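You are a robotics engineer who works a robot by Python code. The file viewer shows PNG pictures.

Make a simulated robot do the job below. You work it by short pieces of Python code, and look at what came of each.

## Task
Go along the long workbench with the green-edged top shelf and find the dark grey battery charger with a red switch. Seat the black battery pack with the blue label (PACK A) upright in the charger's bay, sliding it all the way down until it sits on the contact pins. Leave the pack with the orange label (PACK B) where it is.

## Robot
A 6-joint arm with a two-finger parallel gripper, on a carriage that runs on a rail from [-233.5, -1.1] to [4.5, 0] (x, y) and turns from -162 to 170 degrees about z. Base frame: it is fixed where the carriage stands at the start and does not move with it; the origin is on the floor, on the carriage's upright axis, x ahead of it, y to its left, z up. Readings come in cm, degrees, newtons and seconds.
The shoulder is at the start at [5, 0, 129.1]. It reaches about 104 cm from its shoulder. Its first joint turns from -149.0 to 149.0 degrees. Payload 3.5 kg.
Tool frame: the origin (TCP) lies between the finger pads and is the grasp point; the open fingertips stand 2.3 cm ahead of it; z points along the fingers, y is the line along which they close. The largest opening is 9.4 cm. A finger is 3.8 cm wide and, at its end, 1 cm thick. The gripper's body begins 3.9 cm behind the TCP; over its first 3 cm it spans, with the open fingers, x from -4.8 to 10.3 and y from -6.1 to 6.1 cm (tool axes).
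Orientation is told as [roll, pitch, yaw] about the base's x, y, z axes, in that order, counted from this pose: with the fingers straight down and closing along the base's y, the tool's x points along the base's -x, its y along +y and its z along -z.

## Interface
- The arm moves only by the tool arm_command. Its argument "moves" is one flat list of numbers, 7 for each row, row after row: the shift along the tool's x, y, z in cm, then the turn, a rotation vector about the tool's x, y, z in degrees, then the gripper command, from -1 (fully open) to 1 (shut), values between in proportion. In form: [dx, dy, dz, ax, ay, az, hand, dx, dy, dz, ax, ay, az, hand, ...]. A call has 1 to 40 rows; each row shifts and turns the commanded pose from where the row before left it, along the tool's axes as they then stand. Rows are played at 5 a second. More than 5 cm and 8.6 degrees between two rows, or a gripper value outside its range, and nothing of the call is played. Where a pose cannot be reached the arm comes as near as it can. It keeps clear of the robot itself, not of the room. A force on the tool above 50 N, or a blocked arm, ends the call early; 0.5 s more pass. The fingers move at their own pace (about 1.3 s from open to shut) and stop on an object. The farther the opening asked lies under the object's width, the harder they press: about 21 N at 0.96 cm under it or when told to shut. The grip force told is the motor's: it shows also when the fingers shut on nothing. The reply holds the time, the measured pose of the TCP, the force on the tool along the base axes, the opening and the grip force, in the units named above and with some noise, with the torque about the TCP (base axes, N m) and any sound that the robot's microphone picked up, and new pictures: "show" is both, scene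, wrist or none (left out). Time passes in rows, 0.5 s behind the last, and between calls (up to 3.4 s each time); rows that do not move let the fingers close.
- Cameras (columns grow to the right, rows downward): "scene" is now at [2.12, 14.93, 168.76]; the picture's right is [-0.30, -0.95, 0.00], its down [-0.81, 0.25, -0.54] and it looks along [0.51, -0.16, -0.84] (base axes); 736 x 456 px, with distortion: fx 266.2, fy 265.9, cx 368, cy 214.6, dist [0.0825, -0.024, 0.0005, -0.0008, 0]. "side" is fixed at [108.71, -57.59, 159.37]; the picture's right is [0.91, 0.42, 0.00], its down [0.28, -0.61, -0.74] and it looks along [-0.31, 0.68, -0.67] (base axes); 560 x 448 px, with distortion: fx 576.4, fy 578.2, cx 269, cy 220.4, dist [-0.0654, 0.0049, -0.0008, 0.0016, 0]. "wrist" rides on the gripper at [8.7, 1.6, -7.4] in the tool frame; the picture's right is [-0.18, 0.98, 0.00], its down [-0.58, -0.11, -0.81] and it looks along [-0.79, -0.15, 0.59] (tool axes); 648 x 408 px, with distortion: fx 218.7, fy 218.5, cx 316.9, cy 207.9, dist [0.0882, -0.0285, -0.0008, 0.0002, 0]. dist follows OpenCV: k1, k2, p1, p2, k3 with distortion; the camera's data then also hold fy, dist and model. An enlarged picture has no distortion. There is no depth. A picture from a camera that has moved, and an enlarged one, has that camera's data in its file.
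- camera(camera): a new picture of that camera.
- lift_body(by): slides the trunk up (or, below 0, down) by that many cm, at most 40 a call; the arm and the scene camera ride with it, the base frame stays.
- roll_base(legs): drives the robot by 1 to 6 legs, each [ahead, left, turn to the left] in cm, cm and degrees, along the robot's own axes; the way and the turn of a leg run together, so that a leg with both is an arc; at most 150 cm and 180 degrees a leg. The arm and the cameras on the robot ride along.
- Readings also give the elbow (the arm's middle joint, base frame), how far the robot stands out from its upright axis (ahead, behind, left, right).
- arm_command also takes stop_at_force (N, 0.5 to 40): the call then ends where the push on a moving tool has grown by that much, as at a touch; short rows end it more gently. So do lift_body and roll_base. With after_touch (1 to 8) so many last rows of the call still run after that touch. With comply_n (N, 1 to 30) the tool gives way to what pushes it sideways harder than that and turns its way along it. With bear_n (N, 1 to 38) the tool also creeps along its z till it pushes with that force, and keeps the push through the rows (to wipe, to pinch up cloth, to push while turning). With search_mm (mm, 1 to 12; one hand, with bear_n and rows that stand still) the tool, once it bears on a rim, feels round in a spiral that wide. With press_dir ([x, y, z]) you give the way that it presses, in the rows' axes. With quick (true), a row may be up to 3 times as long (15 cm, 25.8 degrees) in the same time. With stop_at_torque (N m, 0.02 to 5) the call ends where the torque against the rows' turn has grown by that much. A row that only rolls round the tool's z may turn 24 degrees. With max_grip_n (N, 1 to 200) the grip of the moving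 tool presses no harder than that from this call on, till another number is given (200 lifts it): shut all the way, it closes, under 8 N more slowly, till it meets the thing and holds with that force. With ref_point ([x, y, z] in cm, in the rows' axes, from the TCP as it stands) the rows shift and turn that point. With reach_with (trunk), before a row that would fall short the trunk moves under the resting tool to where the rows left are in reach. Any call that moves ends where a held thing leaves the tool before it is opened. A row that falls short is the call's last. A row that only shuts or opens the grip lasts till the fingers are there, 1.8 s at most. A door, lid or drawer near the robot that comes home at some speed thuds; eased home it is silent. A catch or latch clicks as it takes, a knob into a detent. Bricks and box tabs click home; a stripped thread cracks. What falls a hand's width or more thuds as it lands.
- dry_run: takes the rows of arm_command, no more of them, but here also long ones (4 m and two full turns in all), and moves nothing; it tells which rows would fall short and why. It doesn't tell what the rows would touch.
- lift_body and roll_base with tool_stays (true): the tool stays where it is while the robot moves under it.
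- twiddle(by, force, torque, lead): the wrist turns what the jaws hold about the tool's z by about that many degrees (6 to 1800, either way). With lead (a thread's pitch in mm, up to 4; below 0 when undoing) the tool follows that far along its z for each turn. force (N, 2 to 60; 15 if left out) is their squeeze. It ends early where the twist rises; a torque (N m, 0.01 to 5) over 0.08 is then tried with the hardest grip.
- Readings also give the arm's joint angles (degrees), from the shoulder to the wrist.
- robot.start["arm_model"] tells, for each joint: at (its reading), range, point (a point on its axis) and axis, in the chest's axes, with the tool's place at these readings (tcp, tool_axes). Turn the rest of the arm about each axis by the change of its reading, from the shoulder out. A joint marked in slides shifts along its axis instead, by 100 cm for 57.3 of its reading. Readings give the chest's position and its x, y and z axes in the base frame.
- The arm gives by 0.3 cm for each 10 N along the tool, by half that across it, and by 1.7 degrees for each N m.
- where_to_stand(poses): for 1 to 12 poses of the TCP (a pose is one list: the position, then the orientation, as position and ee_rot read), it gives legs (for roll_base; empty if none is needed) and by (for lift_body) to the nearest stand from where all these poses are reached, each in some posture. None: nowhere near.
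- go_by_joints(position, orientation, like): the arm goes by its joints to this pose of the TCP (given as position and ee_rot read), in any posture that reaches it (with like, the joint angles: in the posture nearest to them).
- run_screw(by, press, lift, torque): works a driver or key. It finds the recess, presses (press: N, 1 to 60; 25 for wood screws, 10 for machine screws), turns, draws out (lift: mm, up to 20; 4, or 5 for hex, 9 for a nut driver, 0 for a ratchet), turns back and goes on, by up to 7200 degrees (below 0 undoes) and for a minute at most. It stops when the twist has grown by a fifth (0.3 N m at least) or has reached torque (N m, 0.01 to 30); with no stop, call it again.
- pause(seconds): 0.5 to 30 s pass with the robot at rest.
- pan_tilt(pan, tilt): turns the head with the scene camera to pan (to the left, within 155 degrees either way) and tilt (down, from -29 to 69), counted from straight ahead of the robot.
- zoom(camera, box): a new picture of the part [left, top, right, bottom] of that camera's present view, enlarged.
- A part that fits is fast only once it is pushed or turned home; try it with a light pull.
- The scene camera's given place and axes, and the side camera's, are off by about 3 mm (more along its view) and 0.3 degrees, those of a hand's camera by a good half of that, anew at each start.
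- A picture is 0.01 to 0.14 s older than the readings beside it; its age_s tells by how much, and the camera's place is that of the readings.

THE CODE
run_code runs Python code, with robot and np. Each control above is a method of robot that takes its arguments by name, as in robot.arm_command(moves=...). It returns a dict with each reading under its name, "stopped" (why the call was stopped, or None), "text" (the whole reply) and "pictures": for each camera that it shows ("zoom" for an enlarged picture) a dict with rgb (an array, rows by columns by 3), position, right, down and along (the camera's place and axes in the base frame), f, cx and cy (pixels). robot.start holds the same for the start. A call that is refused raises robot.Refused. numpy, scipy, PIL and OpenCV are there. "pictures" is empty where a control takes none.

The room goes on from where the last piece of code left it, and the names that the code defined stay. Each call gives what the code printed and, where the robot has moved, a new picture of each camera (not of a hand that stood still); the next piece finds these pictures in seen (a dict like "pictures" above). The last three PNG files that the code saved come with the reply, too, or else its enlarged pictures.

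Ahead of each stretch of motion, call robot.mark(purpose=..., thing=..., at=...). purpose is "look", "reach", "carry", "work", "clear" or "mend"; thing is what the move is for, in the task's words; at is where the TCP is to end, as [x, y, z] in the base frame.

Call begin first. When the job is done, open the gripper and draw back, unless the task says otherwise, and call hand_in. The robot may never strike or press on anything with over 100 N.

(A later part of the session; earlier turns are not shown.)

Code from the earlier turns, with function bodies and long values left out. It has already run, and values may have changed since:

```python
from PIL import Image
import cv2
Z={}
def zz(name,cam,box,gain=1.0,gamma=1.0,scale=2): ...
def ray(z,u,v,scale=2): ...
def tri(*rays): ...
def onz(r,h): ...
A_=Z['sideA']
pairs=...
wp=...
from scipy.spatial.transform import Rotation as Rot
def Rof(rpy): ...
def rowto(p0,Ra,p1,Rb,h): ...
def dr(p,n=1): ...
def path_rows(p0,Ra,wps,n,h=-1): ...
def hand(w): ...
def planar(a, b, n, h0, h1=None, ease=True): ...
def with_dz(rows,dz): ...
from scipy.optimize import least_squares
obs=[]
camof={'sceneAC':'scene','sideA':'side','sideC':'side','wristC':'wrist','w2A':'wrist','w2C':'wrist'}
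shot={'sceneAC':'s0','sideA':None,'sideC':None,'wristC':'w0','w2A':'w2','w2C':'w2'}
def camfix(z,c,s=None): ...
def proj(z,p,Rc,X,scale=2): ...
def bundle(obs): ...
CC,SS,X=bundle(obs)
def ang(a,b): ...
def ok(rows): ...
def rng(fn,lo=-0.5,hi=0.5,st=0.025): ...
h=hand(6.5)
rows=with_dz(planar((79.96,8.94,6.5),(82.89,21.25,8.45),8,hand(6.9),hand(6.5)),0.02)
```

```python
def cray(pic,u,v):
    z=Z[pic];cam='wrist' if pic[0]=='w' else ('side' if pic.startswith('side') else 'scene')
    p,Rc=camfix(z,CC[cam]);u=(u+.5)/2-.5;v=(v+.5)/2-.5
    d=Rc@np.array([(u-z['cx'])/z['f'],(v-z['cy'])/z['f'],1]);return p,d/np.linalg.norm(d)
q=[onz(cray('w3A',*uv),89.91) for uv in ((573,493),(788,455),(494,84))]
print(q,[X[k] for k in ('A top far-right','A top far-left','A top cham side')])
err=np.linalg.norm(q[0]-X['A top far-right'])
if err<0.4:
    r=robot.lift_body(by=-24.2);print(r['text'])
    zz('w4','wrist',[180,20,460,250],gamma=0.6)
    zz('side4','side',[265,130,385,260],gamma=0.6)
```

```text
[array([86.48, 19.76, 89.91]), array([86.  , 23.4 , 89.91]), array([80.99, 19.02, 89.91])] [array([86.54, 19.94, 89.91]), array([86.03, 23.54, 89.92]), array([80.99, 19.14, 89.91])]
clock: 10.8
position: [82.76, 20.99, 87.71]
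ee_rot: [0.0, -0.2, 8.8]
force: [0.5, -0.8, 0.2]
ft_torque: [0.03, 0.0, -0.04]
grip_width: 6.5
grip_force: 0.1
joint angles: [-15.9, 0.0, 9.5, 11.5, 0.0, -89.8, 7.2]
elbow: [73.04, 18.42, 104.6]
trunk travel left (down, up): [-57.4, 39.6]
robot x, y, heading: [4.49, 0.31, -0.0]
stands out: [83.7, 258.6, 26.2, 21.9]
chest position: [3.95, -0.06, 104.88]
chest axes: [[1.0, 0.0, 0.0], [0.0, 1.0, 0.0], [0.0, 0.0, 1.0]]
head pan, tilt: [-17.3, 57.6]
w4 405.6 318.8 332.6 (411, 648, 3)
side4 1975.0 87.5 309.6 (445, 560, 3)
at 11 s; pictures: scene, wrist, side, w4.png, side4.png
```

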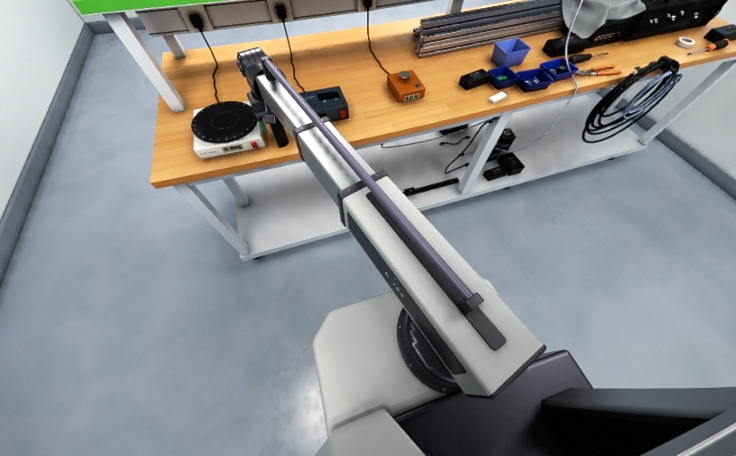

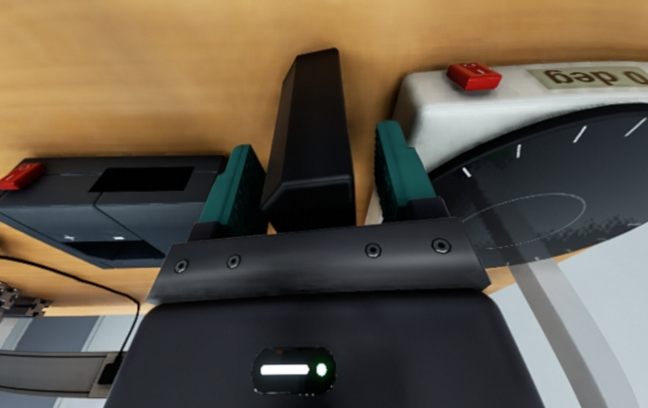

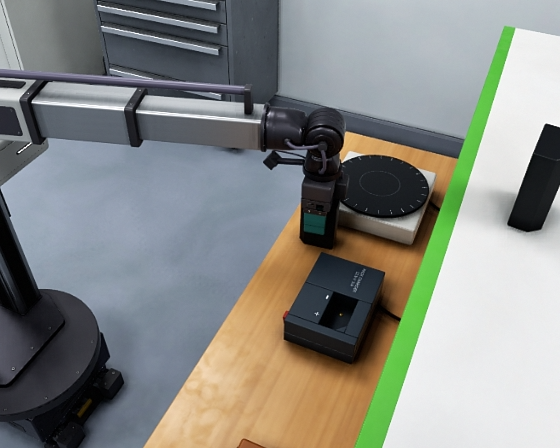

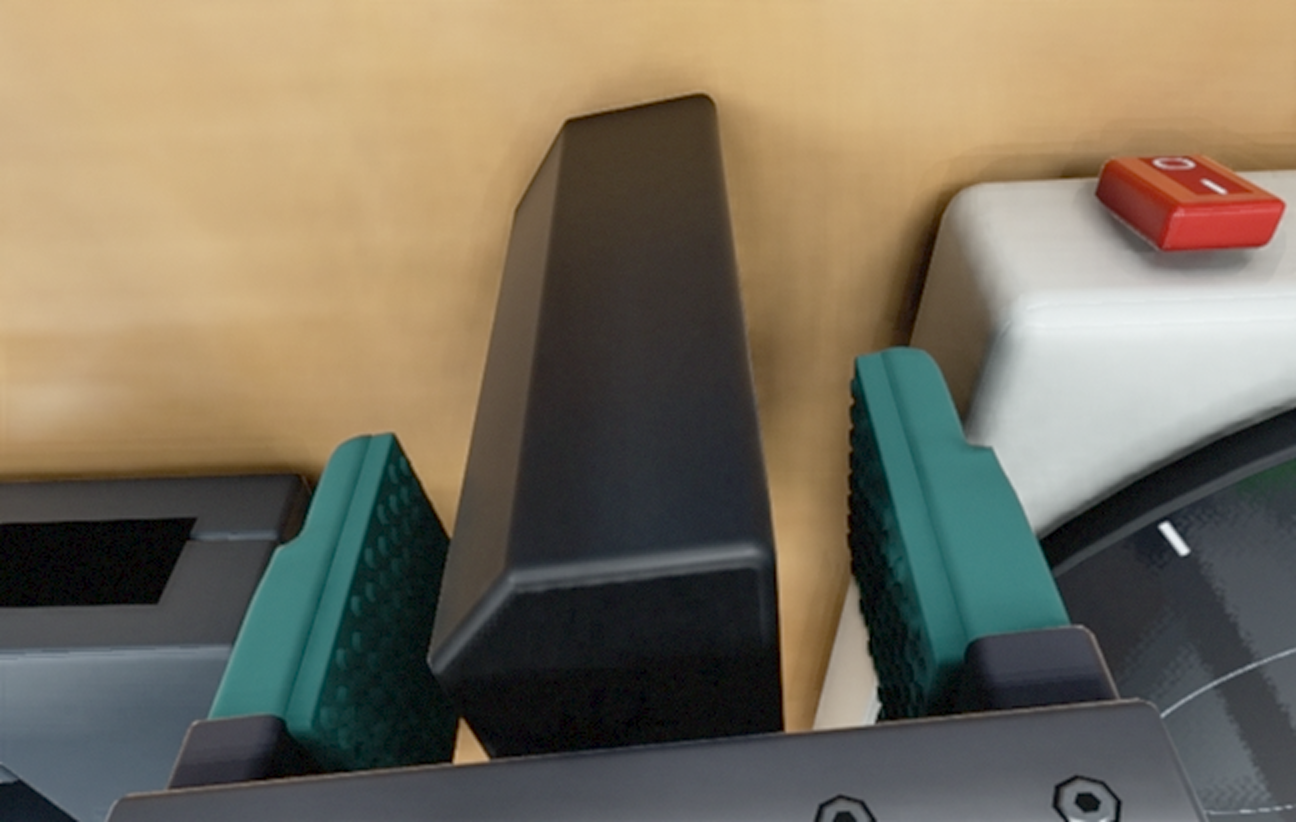

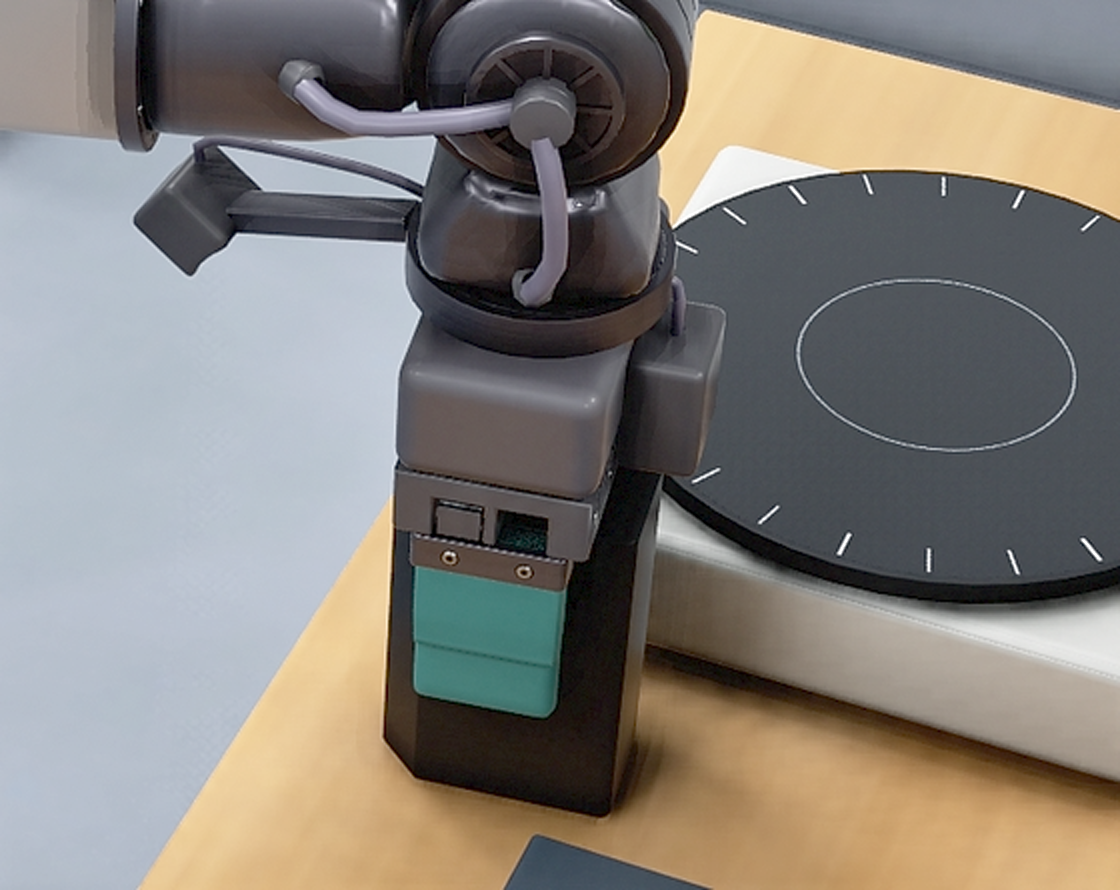

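```python
T=np.array(r['position']);Rt=Rof(r['ee_rot'])
def totool(p): return Rt.T@(p-T)
for n,uv,h_ in (('finger-',(393,434),T[2]-2.3),('finger+',(857,357),T[2]-2.3),('top cham side',(430,662),89.85),('top cham near',(513,578),89.85),('top near-left',(768,548),89.85),('bot cham side',(515,211),79.6),('bot cham near',(566,120),79.6),('bot near-left',(713,93),79.6)):
    p=onz(cray('w4',*uv),h_);print(n,p,totool(p))
print(totool((X['A top near-left']+X['A top far-right'])/2))
```

```text
finger- [81.29 17.6  85.41] [ 1.98 -3.12  2.29]
finger+ [80.25 24.08 85.41] [2.01 3.44 2.29]
top cham side [80.87 18.93 89.85] [ 2.18 -1.75 -2.15]
top cham near [79.56 20.04 89.85] [ 3.3  -0.45 -2.15]
top near-left [79.23 22.4  89.85] [ 3.26  1.94 -2.15]
bot cham side [80.9 18.9 79.6] [ 2.18 -1.78  8.1 ]
bot cham near [79.47 19.99 79.6 ] [ 3.43 -0.49  8.1 ]
bot near-left [79.16 22.44 79.6 ] [3.37 1.98 8.1 ]
[-0.18  0.23 -2.2 ]
at 11 s; pictures: none, as the robot has not moved
```

```python
r=robot.arm_command(moves=[0,0,0,0,0,0,1]*2);print(r['text'])
```

```text
clock: 11.9
position: [82.76, 20.98, 87.73]
ee_rot: [0.0, -0.2, 8.7]
force: [0.8, -0.2, 0.3]
mean force: [0.1, -0.24, 0.27]
ft_torque: [-0.03, 0.0, 0.0]
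grip_width: 3.79
grip_force: 21.3
joint angles: [-15.9, 0.0, 9.5, 11.5, -0.1, -89.8, 7.2]
elbow: [73.16, 18.16, 105.11]
joints allow a turn about the tool's z of: [160.0, -180.0]
trunk travel left (down, up): [-57.4, 39.6]
robot x, y, heading: [4.49, 0.31, -0.0]
stands out: [83.7, 258.6, 26.2, 21.9]
chest position: [3.95, -0.06, 104.9]
chest axes: [[1.0, 0.0, 0.0], [0.0, 1.0, 0.0], [0.0, 0.0, 1.0]]
head pan, tilt: [-17.3, 57.6]
at 12 s; pictures: scene, wrist, side
```

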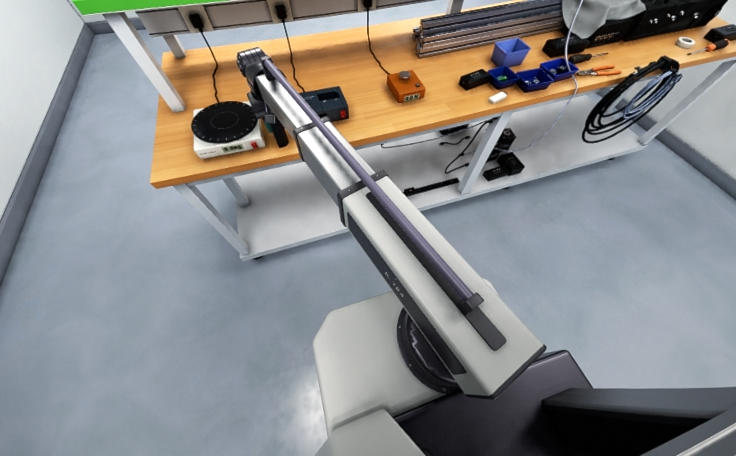

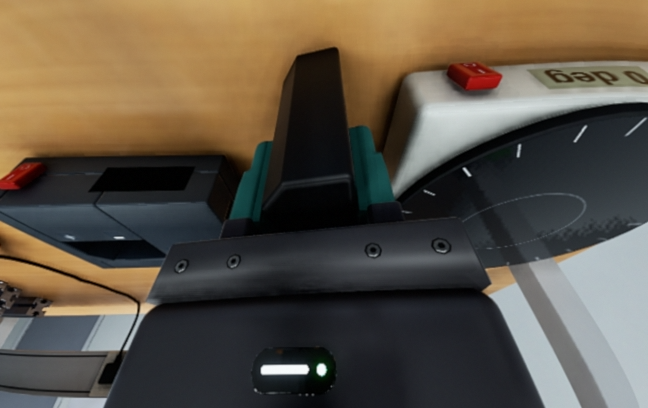

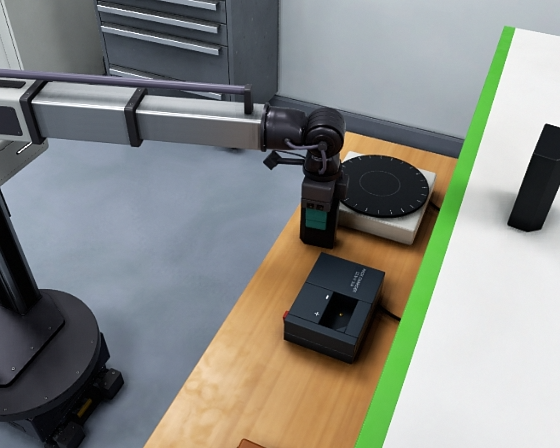

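```python
robot.mark(purpose="carry",thing="battery pack with the blue label (PACK A)",at=[94.15,1.25,90.3])
r=robot.lift_body(by=7.0);print(r['text'])
rows=planar((82.76,20.98,8.5),(94.15,1.25,90.4),18,1)
print(np.abs(np.array(rows).reshape(-1,7)).max(0))
print(robot.dry_run(moves=rows)['text'])
print(rng(lambda d:with_dz(rows,d)))
zz('w5','wrist',[180,20,460,250],gamma=0.6)
```

```text
clock: 13.4
position: [82.76, 21.15, 94.75]
ee_rot: [0.0, -0.2, 8.7]
force: [0.0, 0.3, -3.1]
ft_torque: [-0.04, 0.04, -0.04]
grip_width: 3.79
grip_force: 20.9
joint angles: [-16.0, 0.0, 9.5, 11.5, 0.0, -89.8, 7.2]
elbow: [73.08, 18.21, 111.97]
trunk travel left (down, up): [-64.4, 32.6]
robot x, y, heading: [4.49, 0.31, -0.0]
stands out: [83.7, 258.6, 26.3, 21.9]
chest position: [4.0, 0.05, 111.95]
chest axes: [[1.0, 0.0, -0.0003], [0.0, 1.0, -0.0001], [0.0003, 0.0001, 1.0]]
head pan, tilt: [-17.3, 57.6]
[1.02 1.84 0.   0.   0.   6.8  1.  ]
every row is in reach
(-0.05, 0.3, 15)
w5 405.6 318.8 332.6 (411, 648, 3)
at 13 s; pictures: scene, wrist, side, w5.png
```

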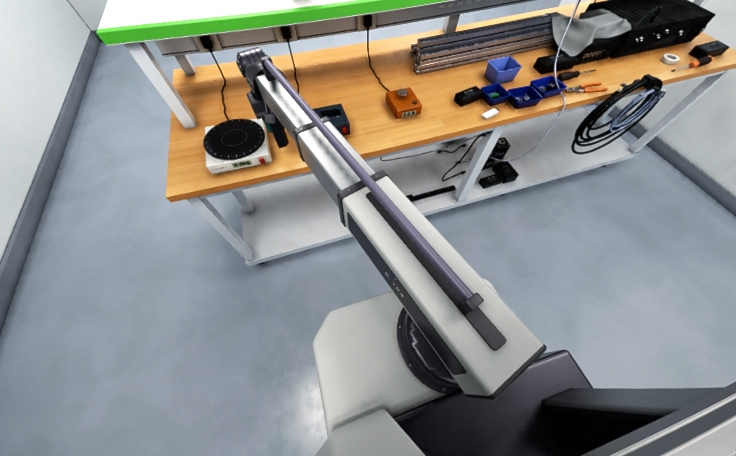

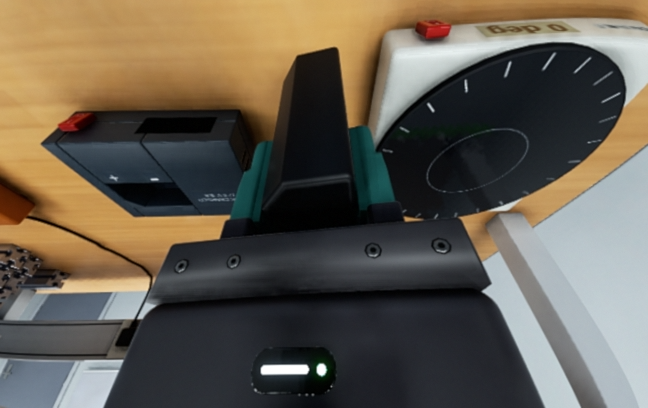

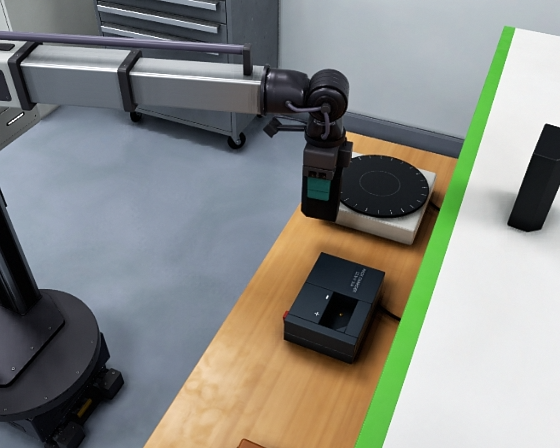

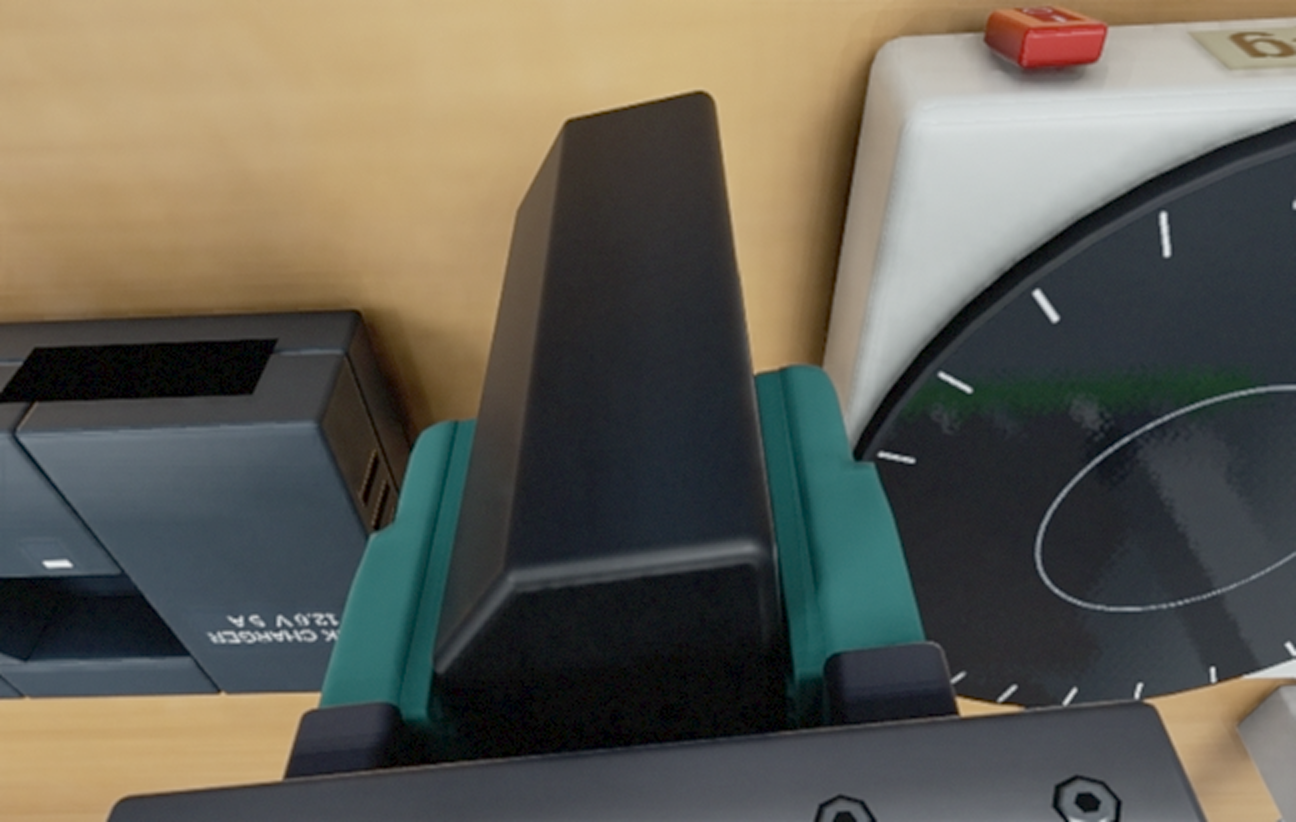

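```python
rows=with_dz(planar((82.78,21.1,8.55),(94.15,1.25,90.4),18,1),0.03)
if ok(rows):
    r=robot.arm_command(moves=rows);print(r['text'])
    zz('w6','wrist',[220,0,420,170],gamma=0.55)
    zz('side6','side',[300,255,390,345],gamma=0.5)
    zz('scene6','scene',[290,70,380,150],gamma=0.6)
```

```text
clock: 17.9
position: [94.13, 1.26, 94.87]
ee_rot: [0.0, 0.0, 90.3]
force: [-0.5, 0.4, -3.2]
ft_torque: [0.0, 0.01, 0.02]
grip_width: 3.79
grip_force: 20.8
joint angles: [-0.9, 0.0, 12.2, 13.6, 0.0, -90.0, -89.4]
elbow: [84.16, 0.88, 112.02]
joints allow a turn about the tool's z of: [260.0, -80.0]
trunk travel left (down, up): [-64.4, 32.6]
robot x, y, heading: [4.49, 0.3, -0.0]
stands out: [94.9, 258.6, 23.6, 21.8]
chest position: [3.99, 0.05, 111.95]
chest axes: [[1.0, 0.0, -0.0003], [0.0, 1.0, 0.0], [0.0003, 0.0, 1.0]]
head pan, tilt: [-17.3, 57.6]
w6 560.9 316.4 505.9 (411, 648, 3)
side6 2838.5 -96.0 -170.0 (445, 560, 3)
scene6 1554.5 558.1 828.1 (454, 736, 3)
at 18 s; pictures: scene, wrist, side, w6.png, side6.png, scene6.png
```

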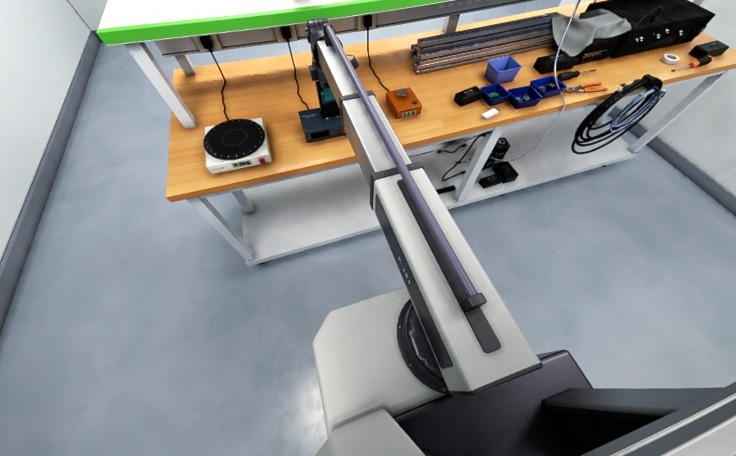

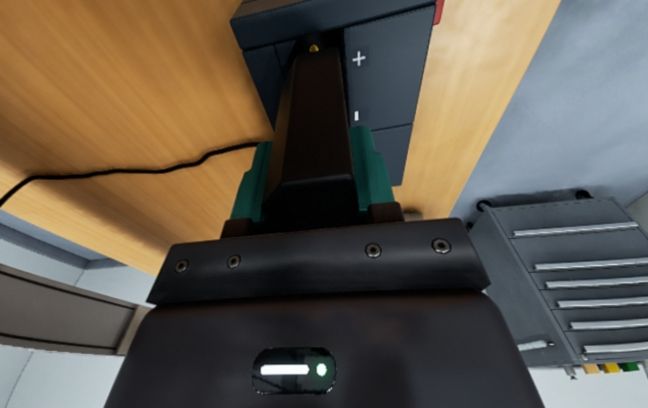

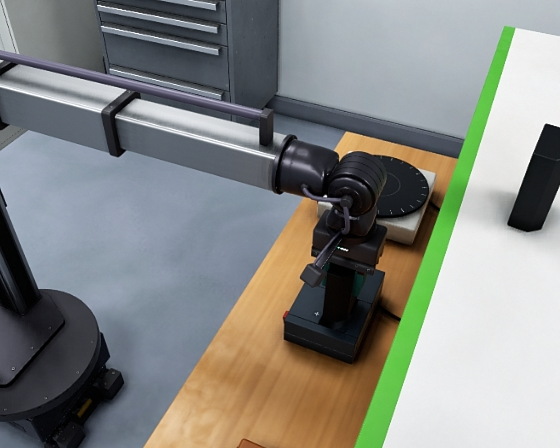

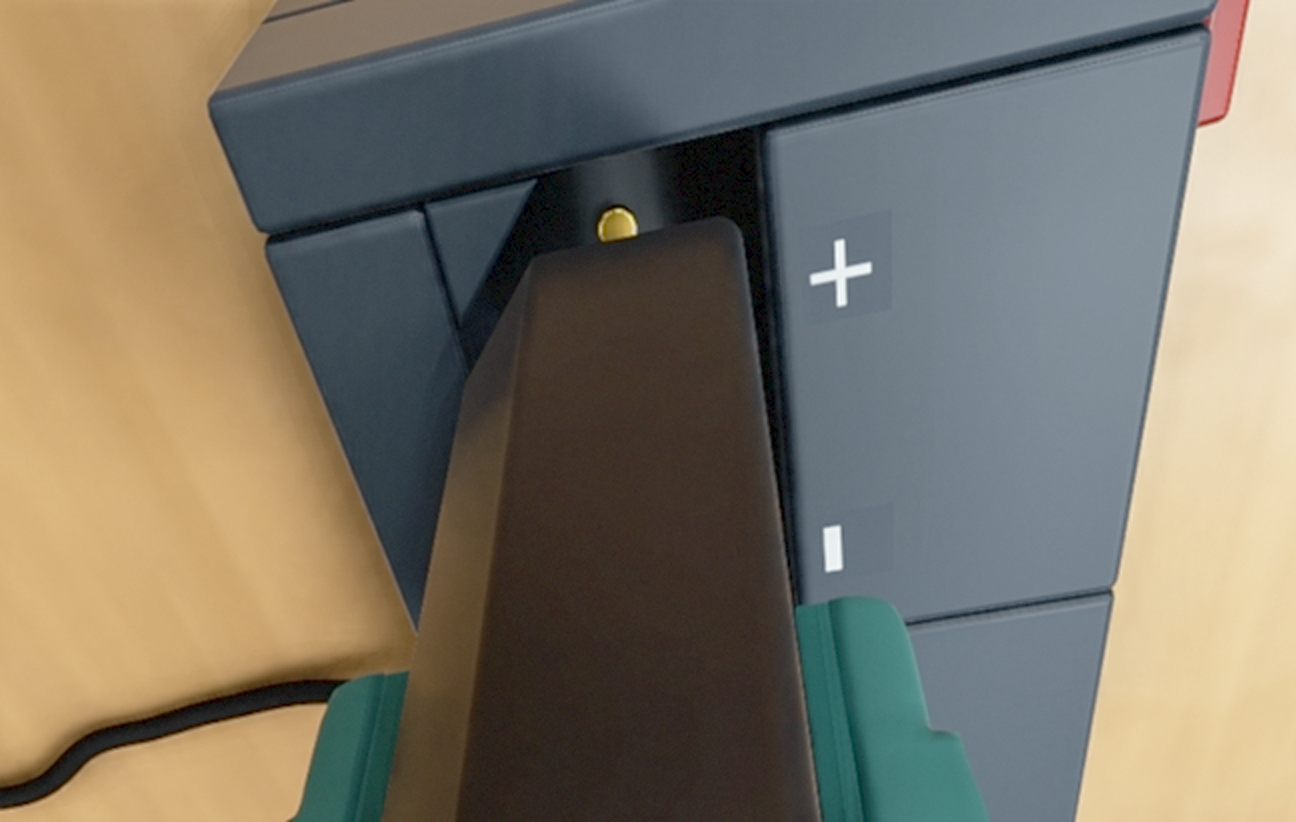

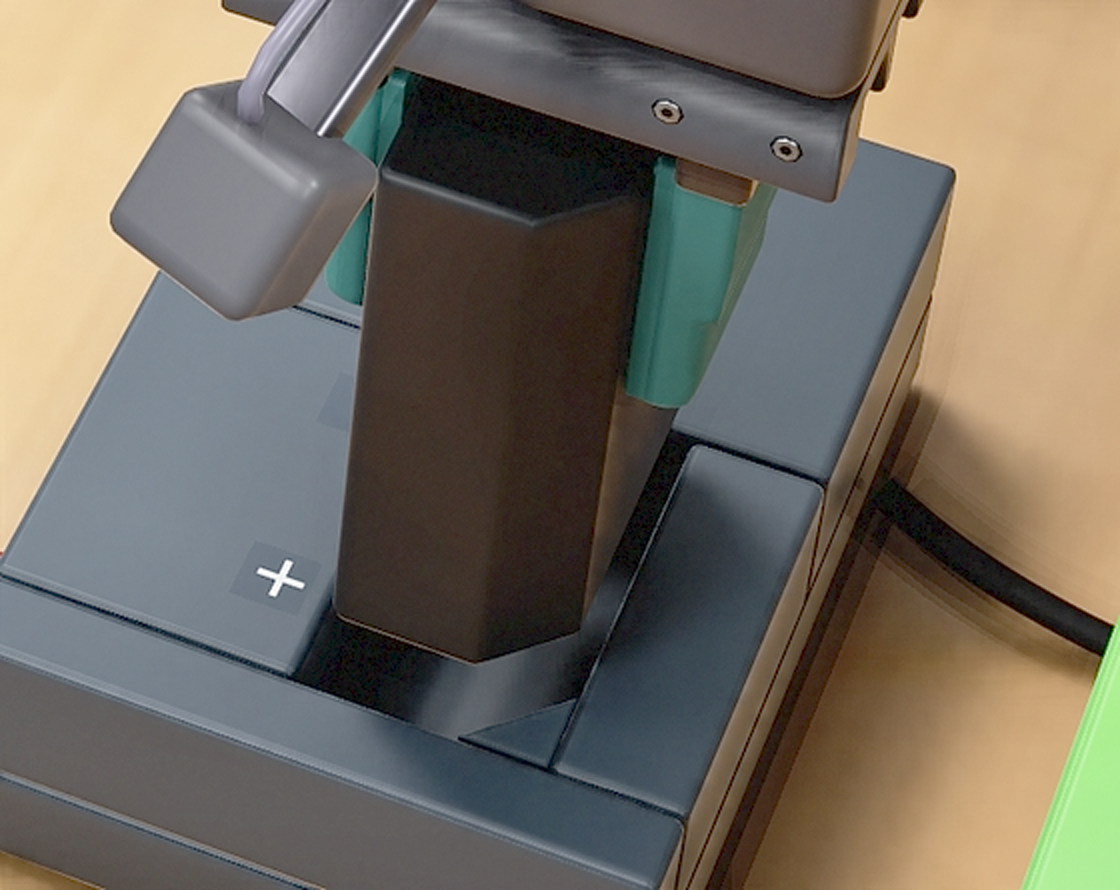

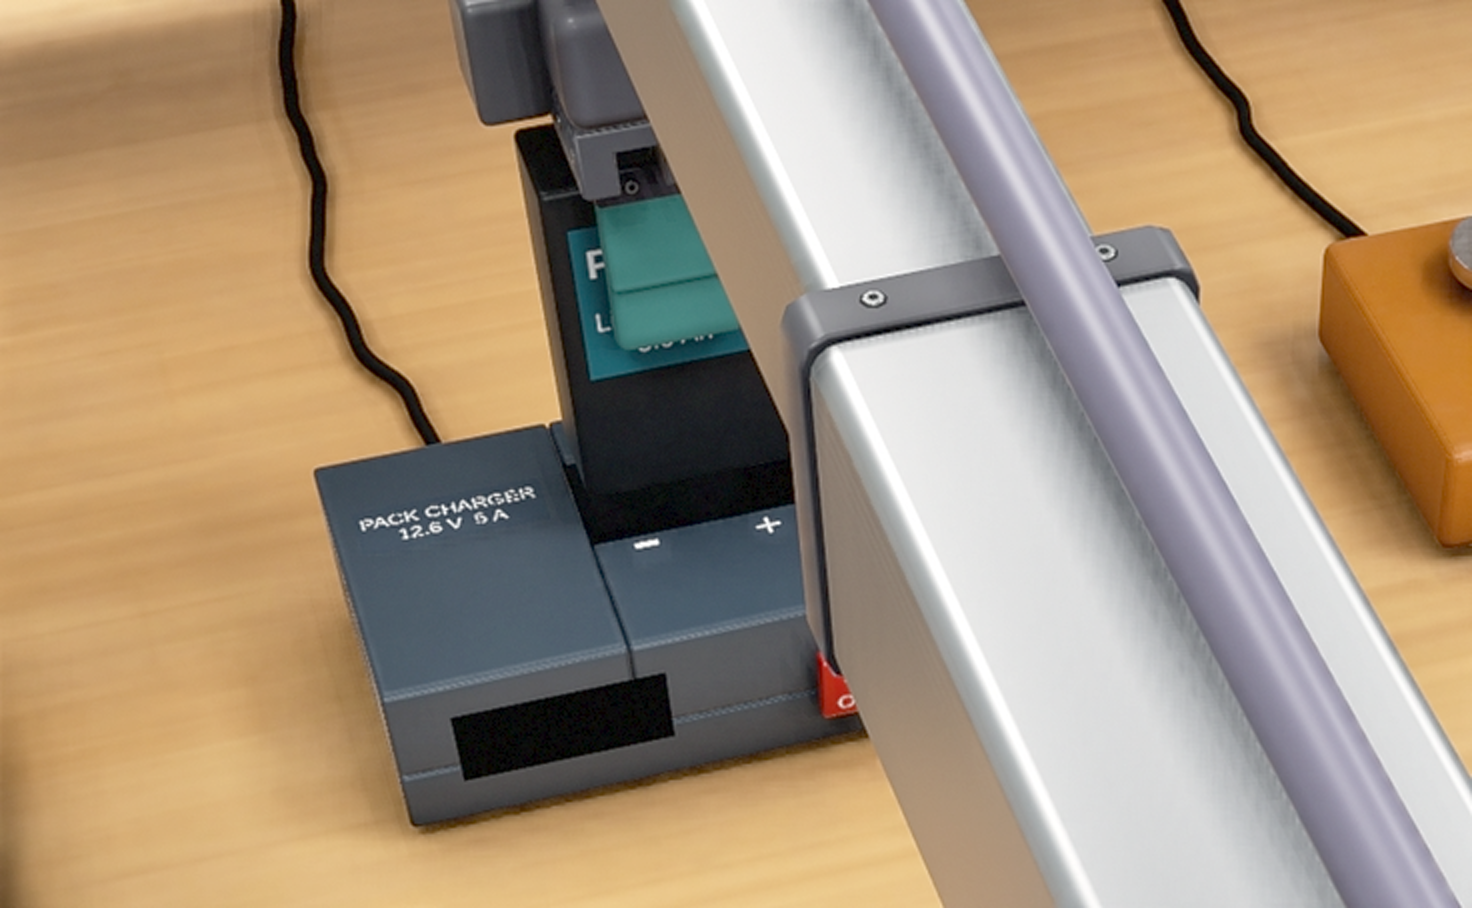

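```python
pts={'bay near-right':((762,128),(296,678)),'bay far-right':((423,205),(552,769)),'key1':((459,326),(579,698)),'key2':((538,179),(458,739)),'plus':((841,272),(280,578)),
'foot cham near':((533,256),(478,662)),'foot cham side':((466,381),(581,629)),'foot near-left':((738,213),(336,617))}
Q={}
for k,(a,b) in pts.items():
    p,e=tri(cray('w6',*a),cray('side6',*b));Q[k]=p
    hh=86.8 if k.startswith('foot') else 85.22
    print(k,p,np.round(e[0],2),'| wrist',onz(cray('w6',*a),hh),'side',onz(cray('side6',*b),hh),X.get(k))
print('scene foot left',onz(cray('scene6',584,498),86.8),'bay near-left',onz(cray('scene6',594,545),85.22),'bay far-left',onz(cray('scene6',565,464),85.22),X['bay near-left'])
zz('scene6b','scene',[312,100,342,122],gamma=0.4)
zz('w6b','wrist',[270,25,370,90],gamma=0.45)
```

```text
bay near-right [91.83 -2.36 85.22] 0.21 | wrist [91.64 -2.44 85.22] side [92.03 -2.27 85.22] [92.   -2.23 85.22]
bay far-right [96.22 -2.22 85.01] 0.19 | wrist [96.03 -2.42 85.22] side [96.39 -2.22 85.22] [96.39 -2.21 85.26]
key1 [96.18 -0.74 85.05] 0.18 | wrist [96.01 -0.95 85.22] side [96.31 -0.7  85.22] [96.27 -0.78 85.21]
key2 [94.66 -2.26 85.  ] 0.17 | wrist [94.49 -2.43 85.22] side [94.82 -2.3  85.22] [94.87 -2.22 85.21]
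plus [90.91 -0.66 85.38] 0.18 | wrist [90.73 -0.66 85.22] side [91.04 -0.46 85.22] [91.1  -0.52 85.32]
foot cham near [94.72 -1.94 86.62] 0.19 | wrist [94.54 -2.13 86.8 ] side [94.89 -1.93 86.8 ] None
foot cham side [95.99 -0.59 86.52] 0.21 | wrist [95.78 -0.89 86.8 ] side [96.16 -0.6  86.8 ] None
foot near-left [92.25 -1.91 86.48] 0.23 | wrist [92.05 -2.13 86.8 ] side [92.52 -2.04 86.8 ] None
scene foot left [92.43  5.17 86.8 ] bay near-left [92.1   5.14 85.22] bay far-left [96.45  5.17 85.22] [91.95  5.16 85.25]
scene6b 4168.6 1000.9 1829.7 (454, 736, 3)
w6b 1454.2 304.1 1168.5 (411, 648, 3)
at 18 s; pictures: scene6b.png, w6b.png
```

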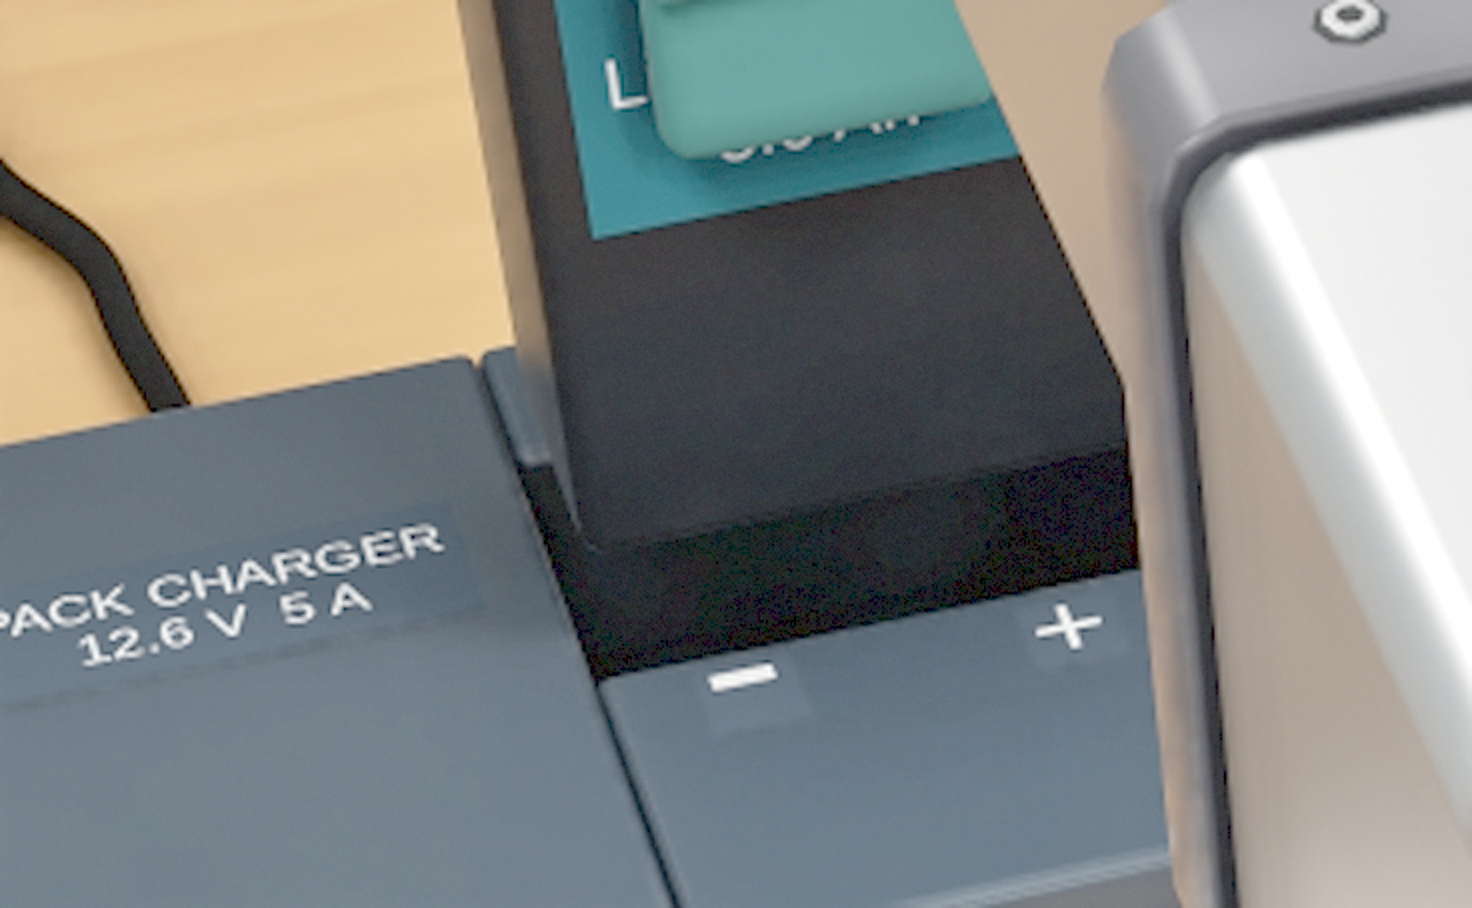

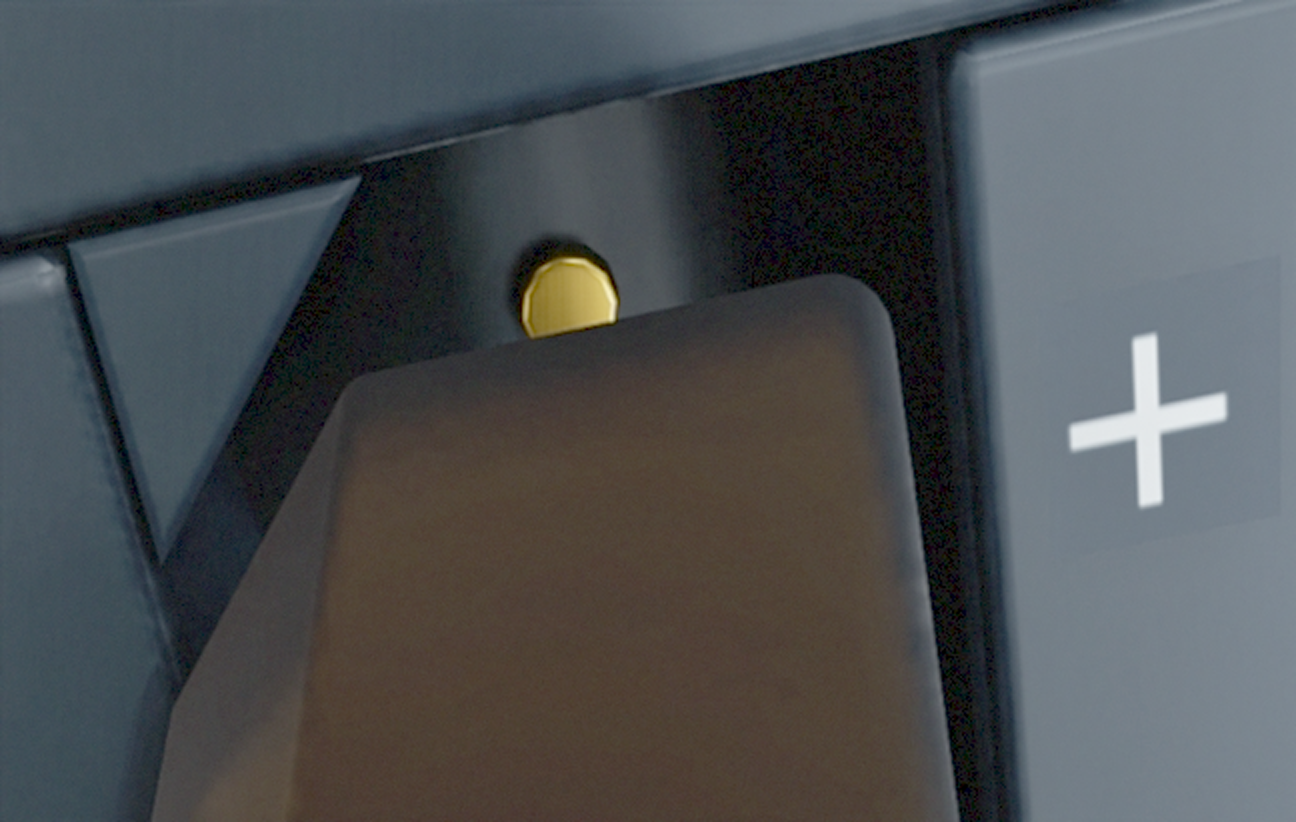

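```python
for zf in (86.7,86.8,86.9):
    print(zf,[onz(cray('scene6b',*uv),zf) for uv in ((578,535),(560,478),(600,549),(1120,443))])
print('wall',[onz(cray('scene6b',*uv),85.22) for uv in ((522,467),(555,565),(597,680),(610,679),(1135,570),(540,465))])
# vertical far-left edge of the pack, cut with the plane of its far face
for uv in ((460,0),(517,345)):
    o,d=cray('scene6b',*uv);print('far-left edge',o+d*(96.2-o[0])/d[0])
print('wrist foot',[onz(cray('w6b',*uv),86.72) for uv in ((370,372),(820,275),(893,330),(345,390),(175,705))])
print('wrist rim',[onz(cray('w6b',*uv),85.22) for uv in ((365,162),(660,96),(900,40),(945,100),(985,520),(360,178),(162,565),(68,250),(180,660))])
im=Z['scene6b']['rgb'].astype(float)
acc=[robot.zoom(camera='scene',box=[312,100,342,122])['pictures']['zoom']['rgb'].astype(float) for _ in range(6)]
m=np.mean(acc,0)[130:380,220:400]
m=(255*np.clip(m/70,0,1)**0.6).astype(np.uint8)
Image.fromarray(cv2.resize(m,None,fx=4,fy=4,interpolation=cv2.INTER_CUBIC)).save('avg.png')
```

```text
86.7 [array([92.87,  5.04, 86.7 ]), array([93.99,  5.02, 86.7 ]), array([92.54,  4.84, 86.7 ]), array([92.62, -1.66, 86.7 ])]
86.8 [array([92.74,  5.05, 86.8 ]), array([93.86,  5.03, 86.8 ]), array([92.41,  4.85, 86.8 ]), array([92.49, -1.64, 86.8 ])]
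86.9 [array([92.61,  5.07, 86.9 ]), array([93.72,  5.05, 86.9 ]), array([92.27,  4.87, 86.9 ]), array([92.36, -1.61, 86.9 ])]
wall [array([96.34,  5.2 , 85.22]), array([94.37,  5.21, 85.22]), array([92.09,  5.18, 85.22]), array([92.06,  5.03, 85.22]), array([92.16, -1.6 , 85.22]), array([96.32,  4.98, 85.22])]
far-left edge [96.2   5.01 91.71]
far-left edge [96.2   5.03 87.03]
wrist foot [array([94.45, -2.11, 86.72]), array([92.33, -2.12, 86.72]), array([92.02, -1.84, 86.72]), array([94.59, -2.06, 86.72]), array([95.8 , -0.83, 86.72])]
wrist rim [array([94.46, -2.48, 85.22]), array([92.99, -2.48, 85.22]), array([91.83, -2.49, 85.22]), array([91.64, -2.22, 85.22]), array([91.6 , -0.33, 85.22]), array([94.5 , -2.42, 85.22]), array([95.99, -0.91, 85.22]), array([96.01, -2.39, 85.22]), array([96.04, -0.43, 85.22])]
at 18 s; pictures: avg.png
```

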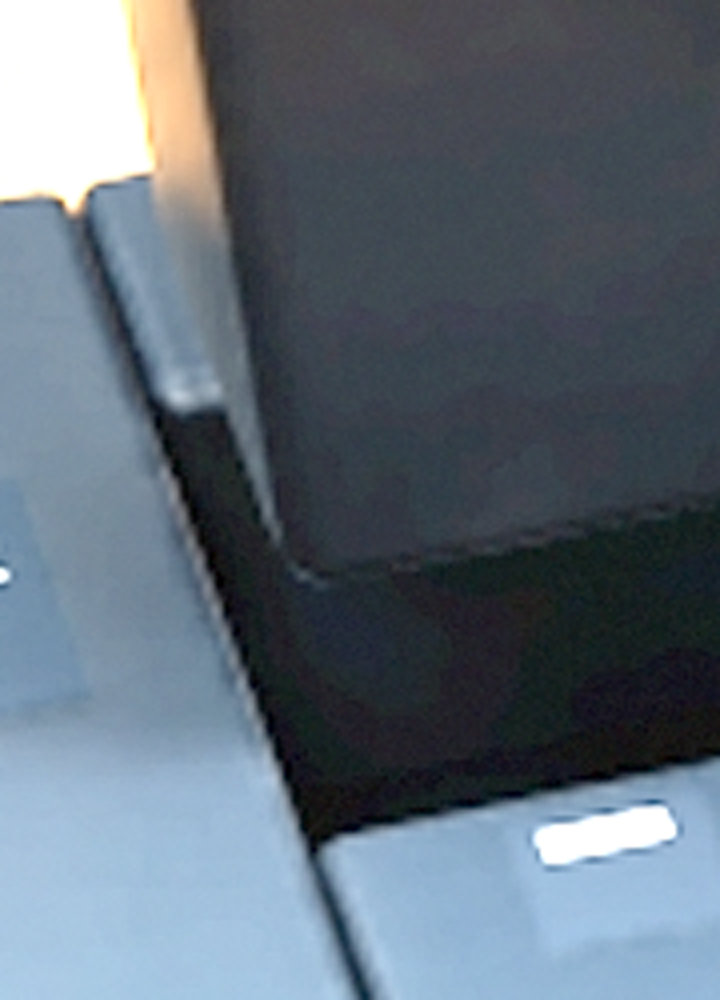

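```python
r=robot.lift_body(by=-4.1,stop_at_force=5);print(r['text'])
zz('w7','wrist',[220,0,420,170],gamma=0.55)
zz('side7','side',[300,255,390,345],gamma=0.5)
```

```text
clock: 21.1
position: [93.96, 1.22, 90.58]
ee_rot: [0.1, 0.0, 90.3]
force: [0.0, -0.5, -4.1]
ft_torque: [0.03, 0.02, -0.01]
grip_width: 3.79
grip_force: 21.0
joint angles: [-0.9, 0.0, 12.2, 13.6, 0.0, -90.0, -89.4]
elbow: [84.05, 0.9, 107.93]
trunk travel left (down, up): [-60.3, 36.7]
robot x, y, heading: [4.49, 0.31, -0.0]
stands out: [94.9, 258.6, 23.6, 21.9]
chest position: [4.08, -0.04, 107.91]
chest axes: [[1.0, 0.0, -0.0003], [0.0, 1.0, 0.0], [0.0003, 0.0, 1.0]]
head pan, tilt: [-17.3, 57.6]
w7 560.9 316.4 505.9 (411, 648, 3)
side7 2838.5 -96.0 -170.0 (445, 560, 3)
at 21 s; pictures: scene, wrist, side, w7.png, side7.png
```

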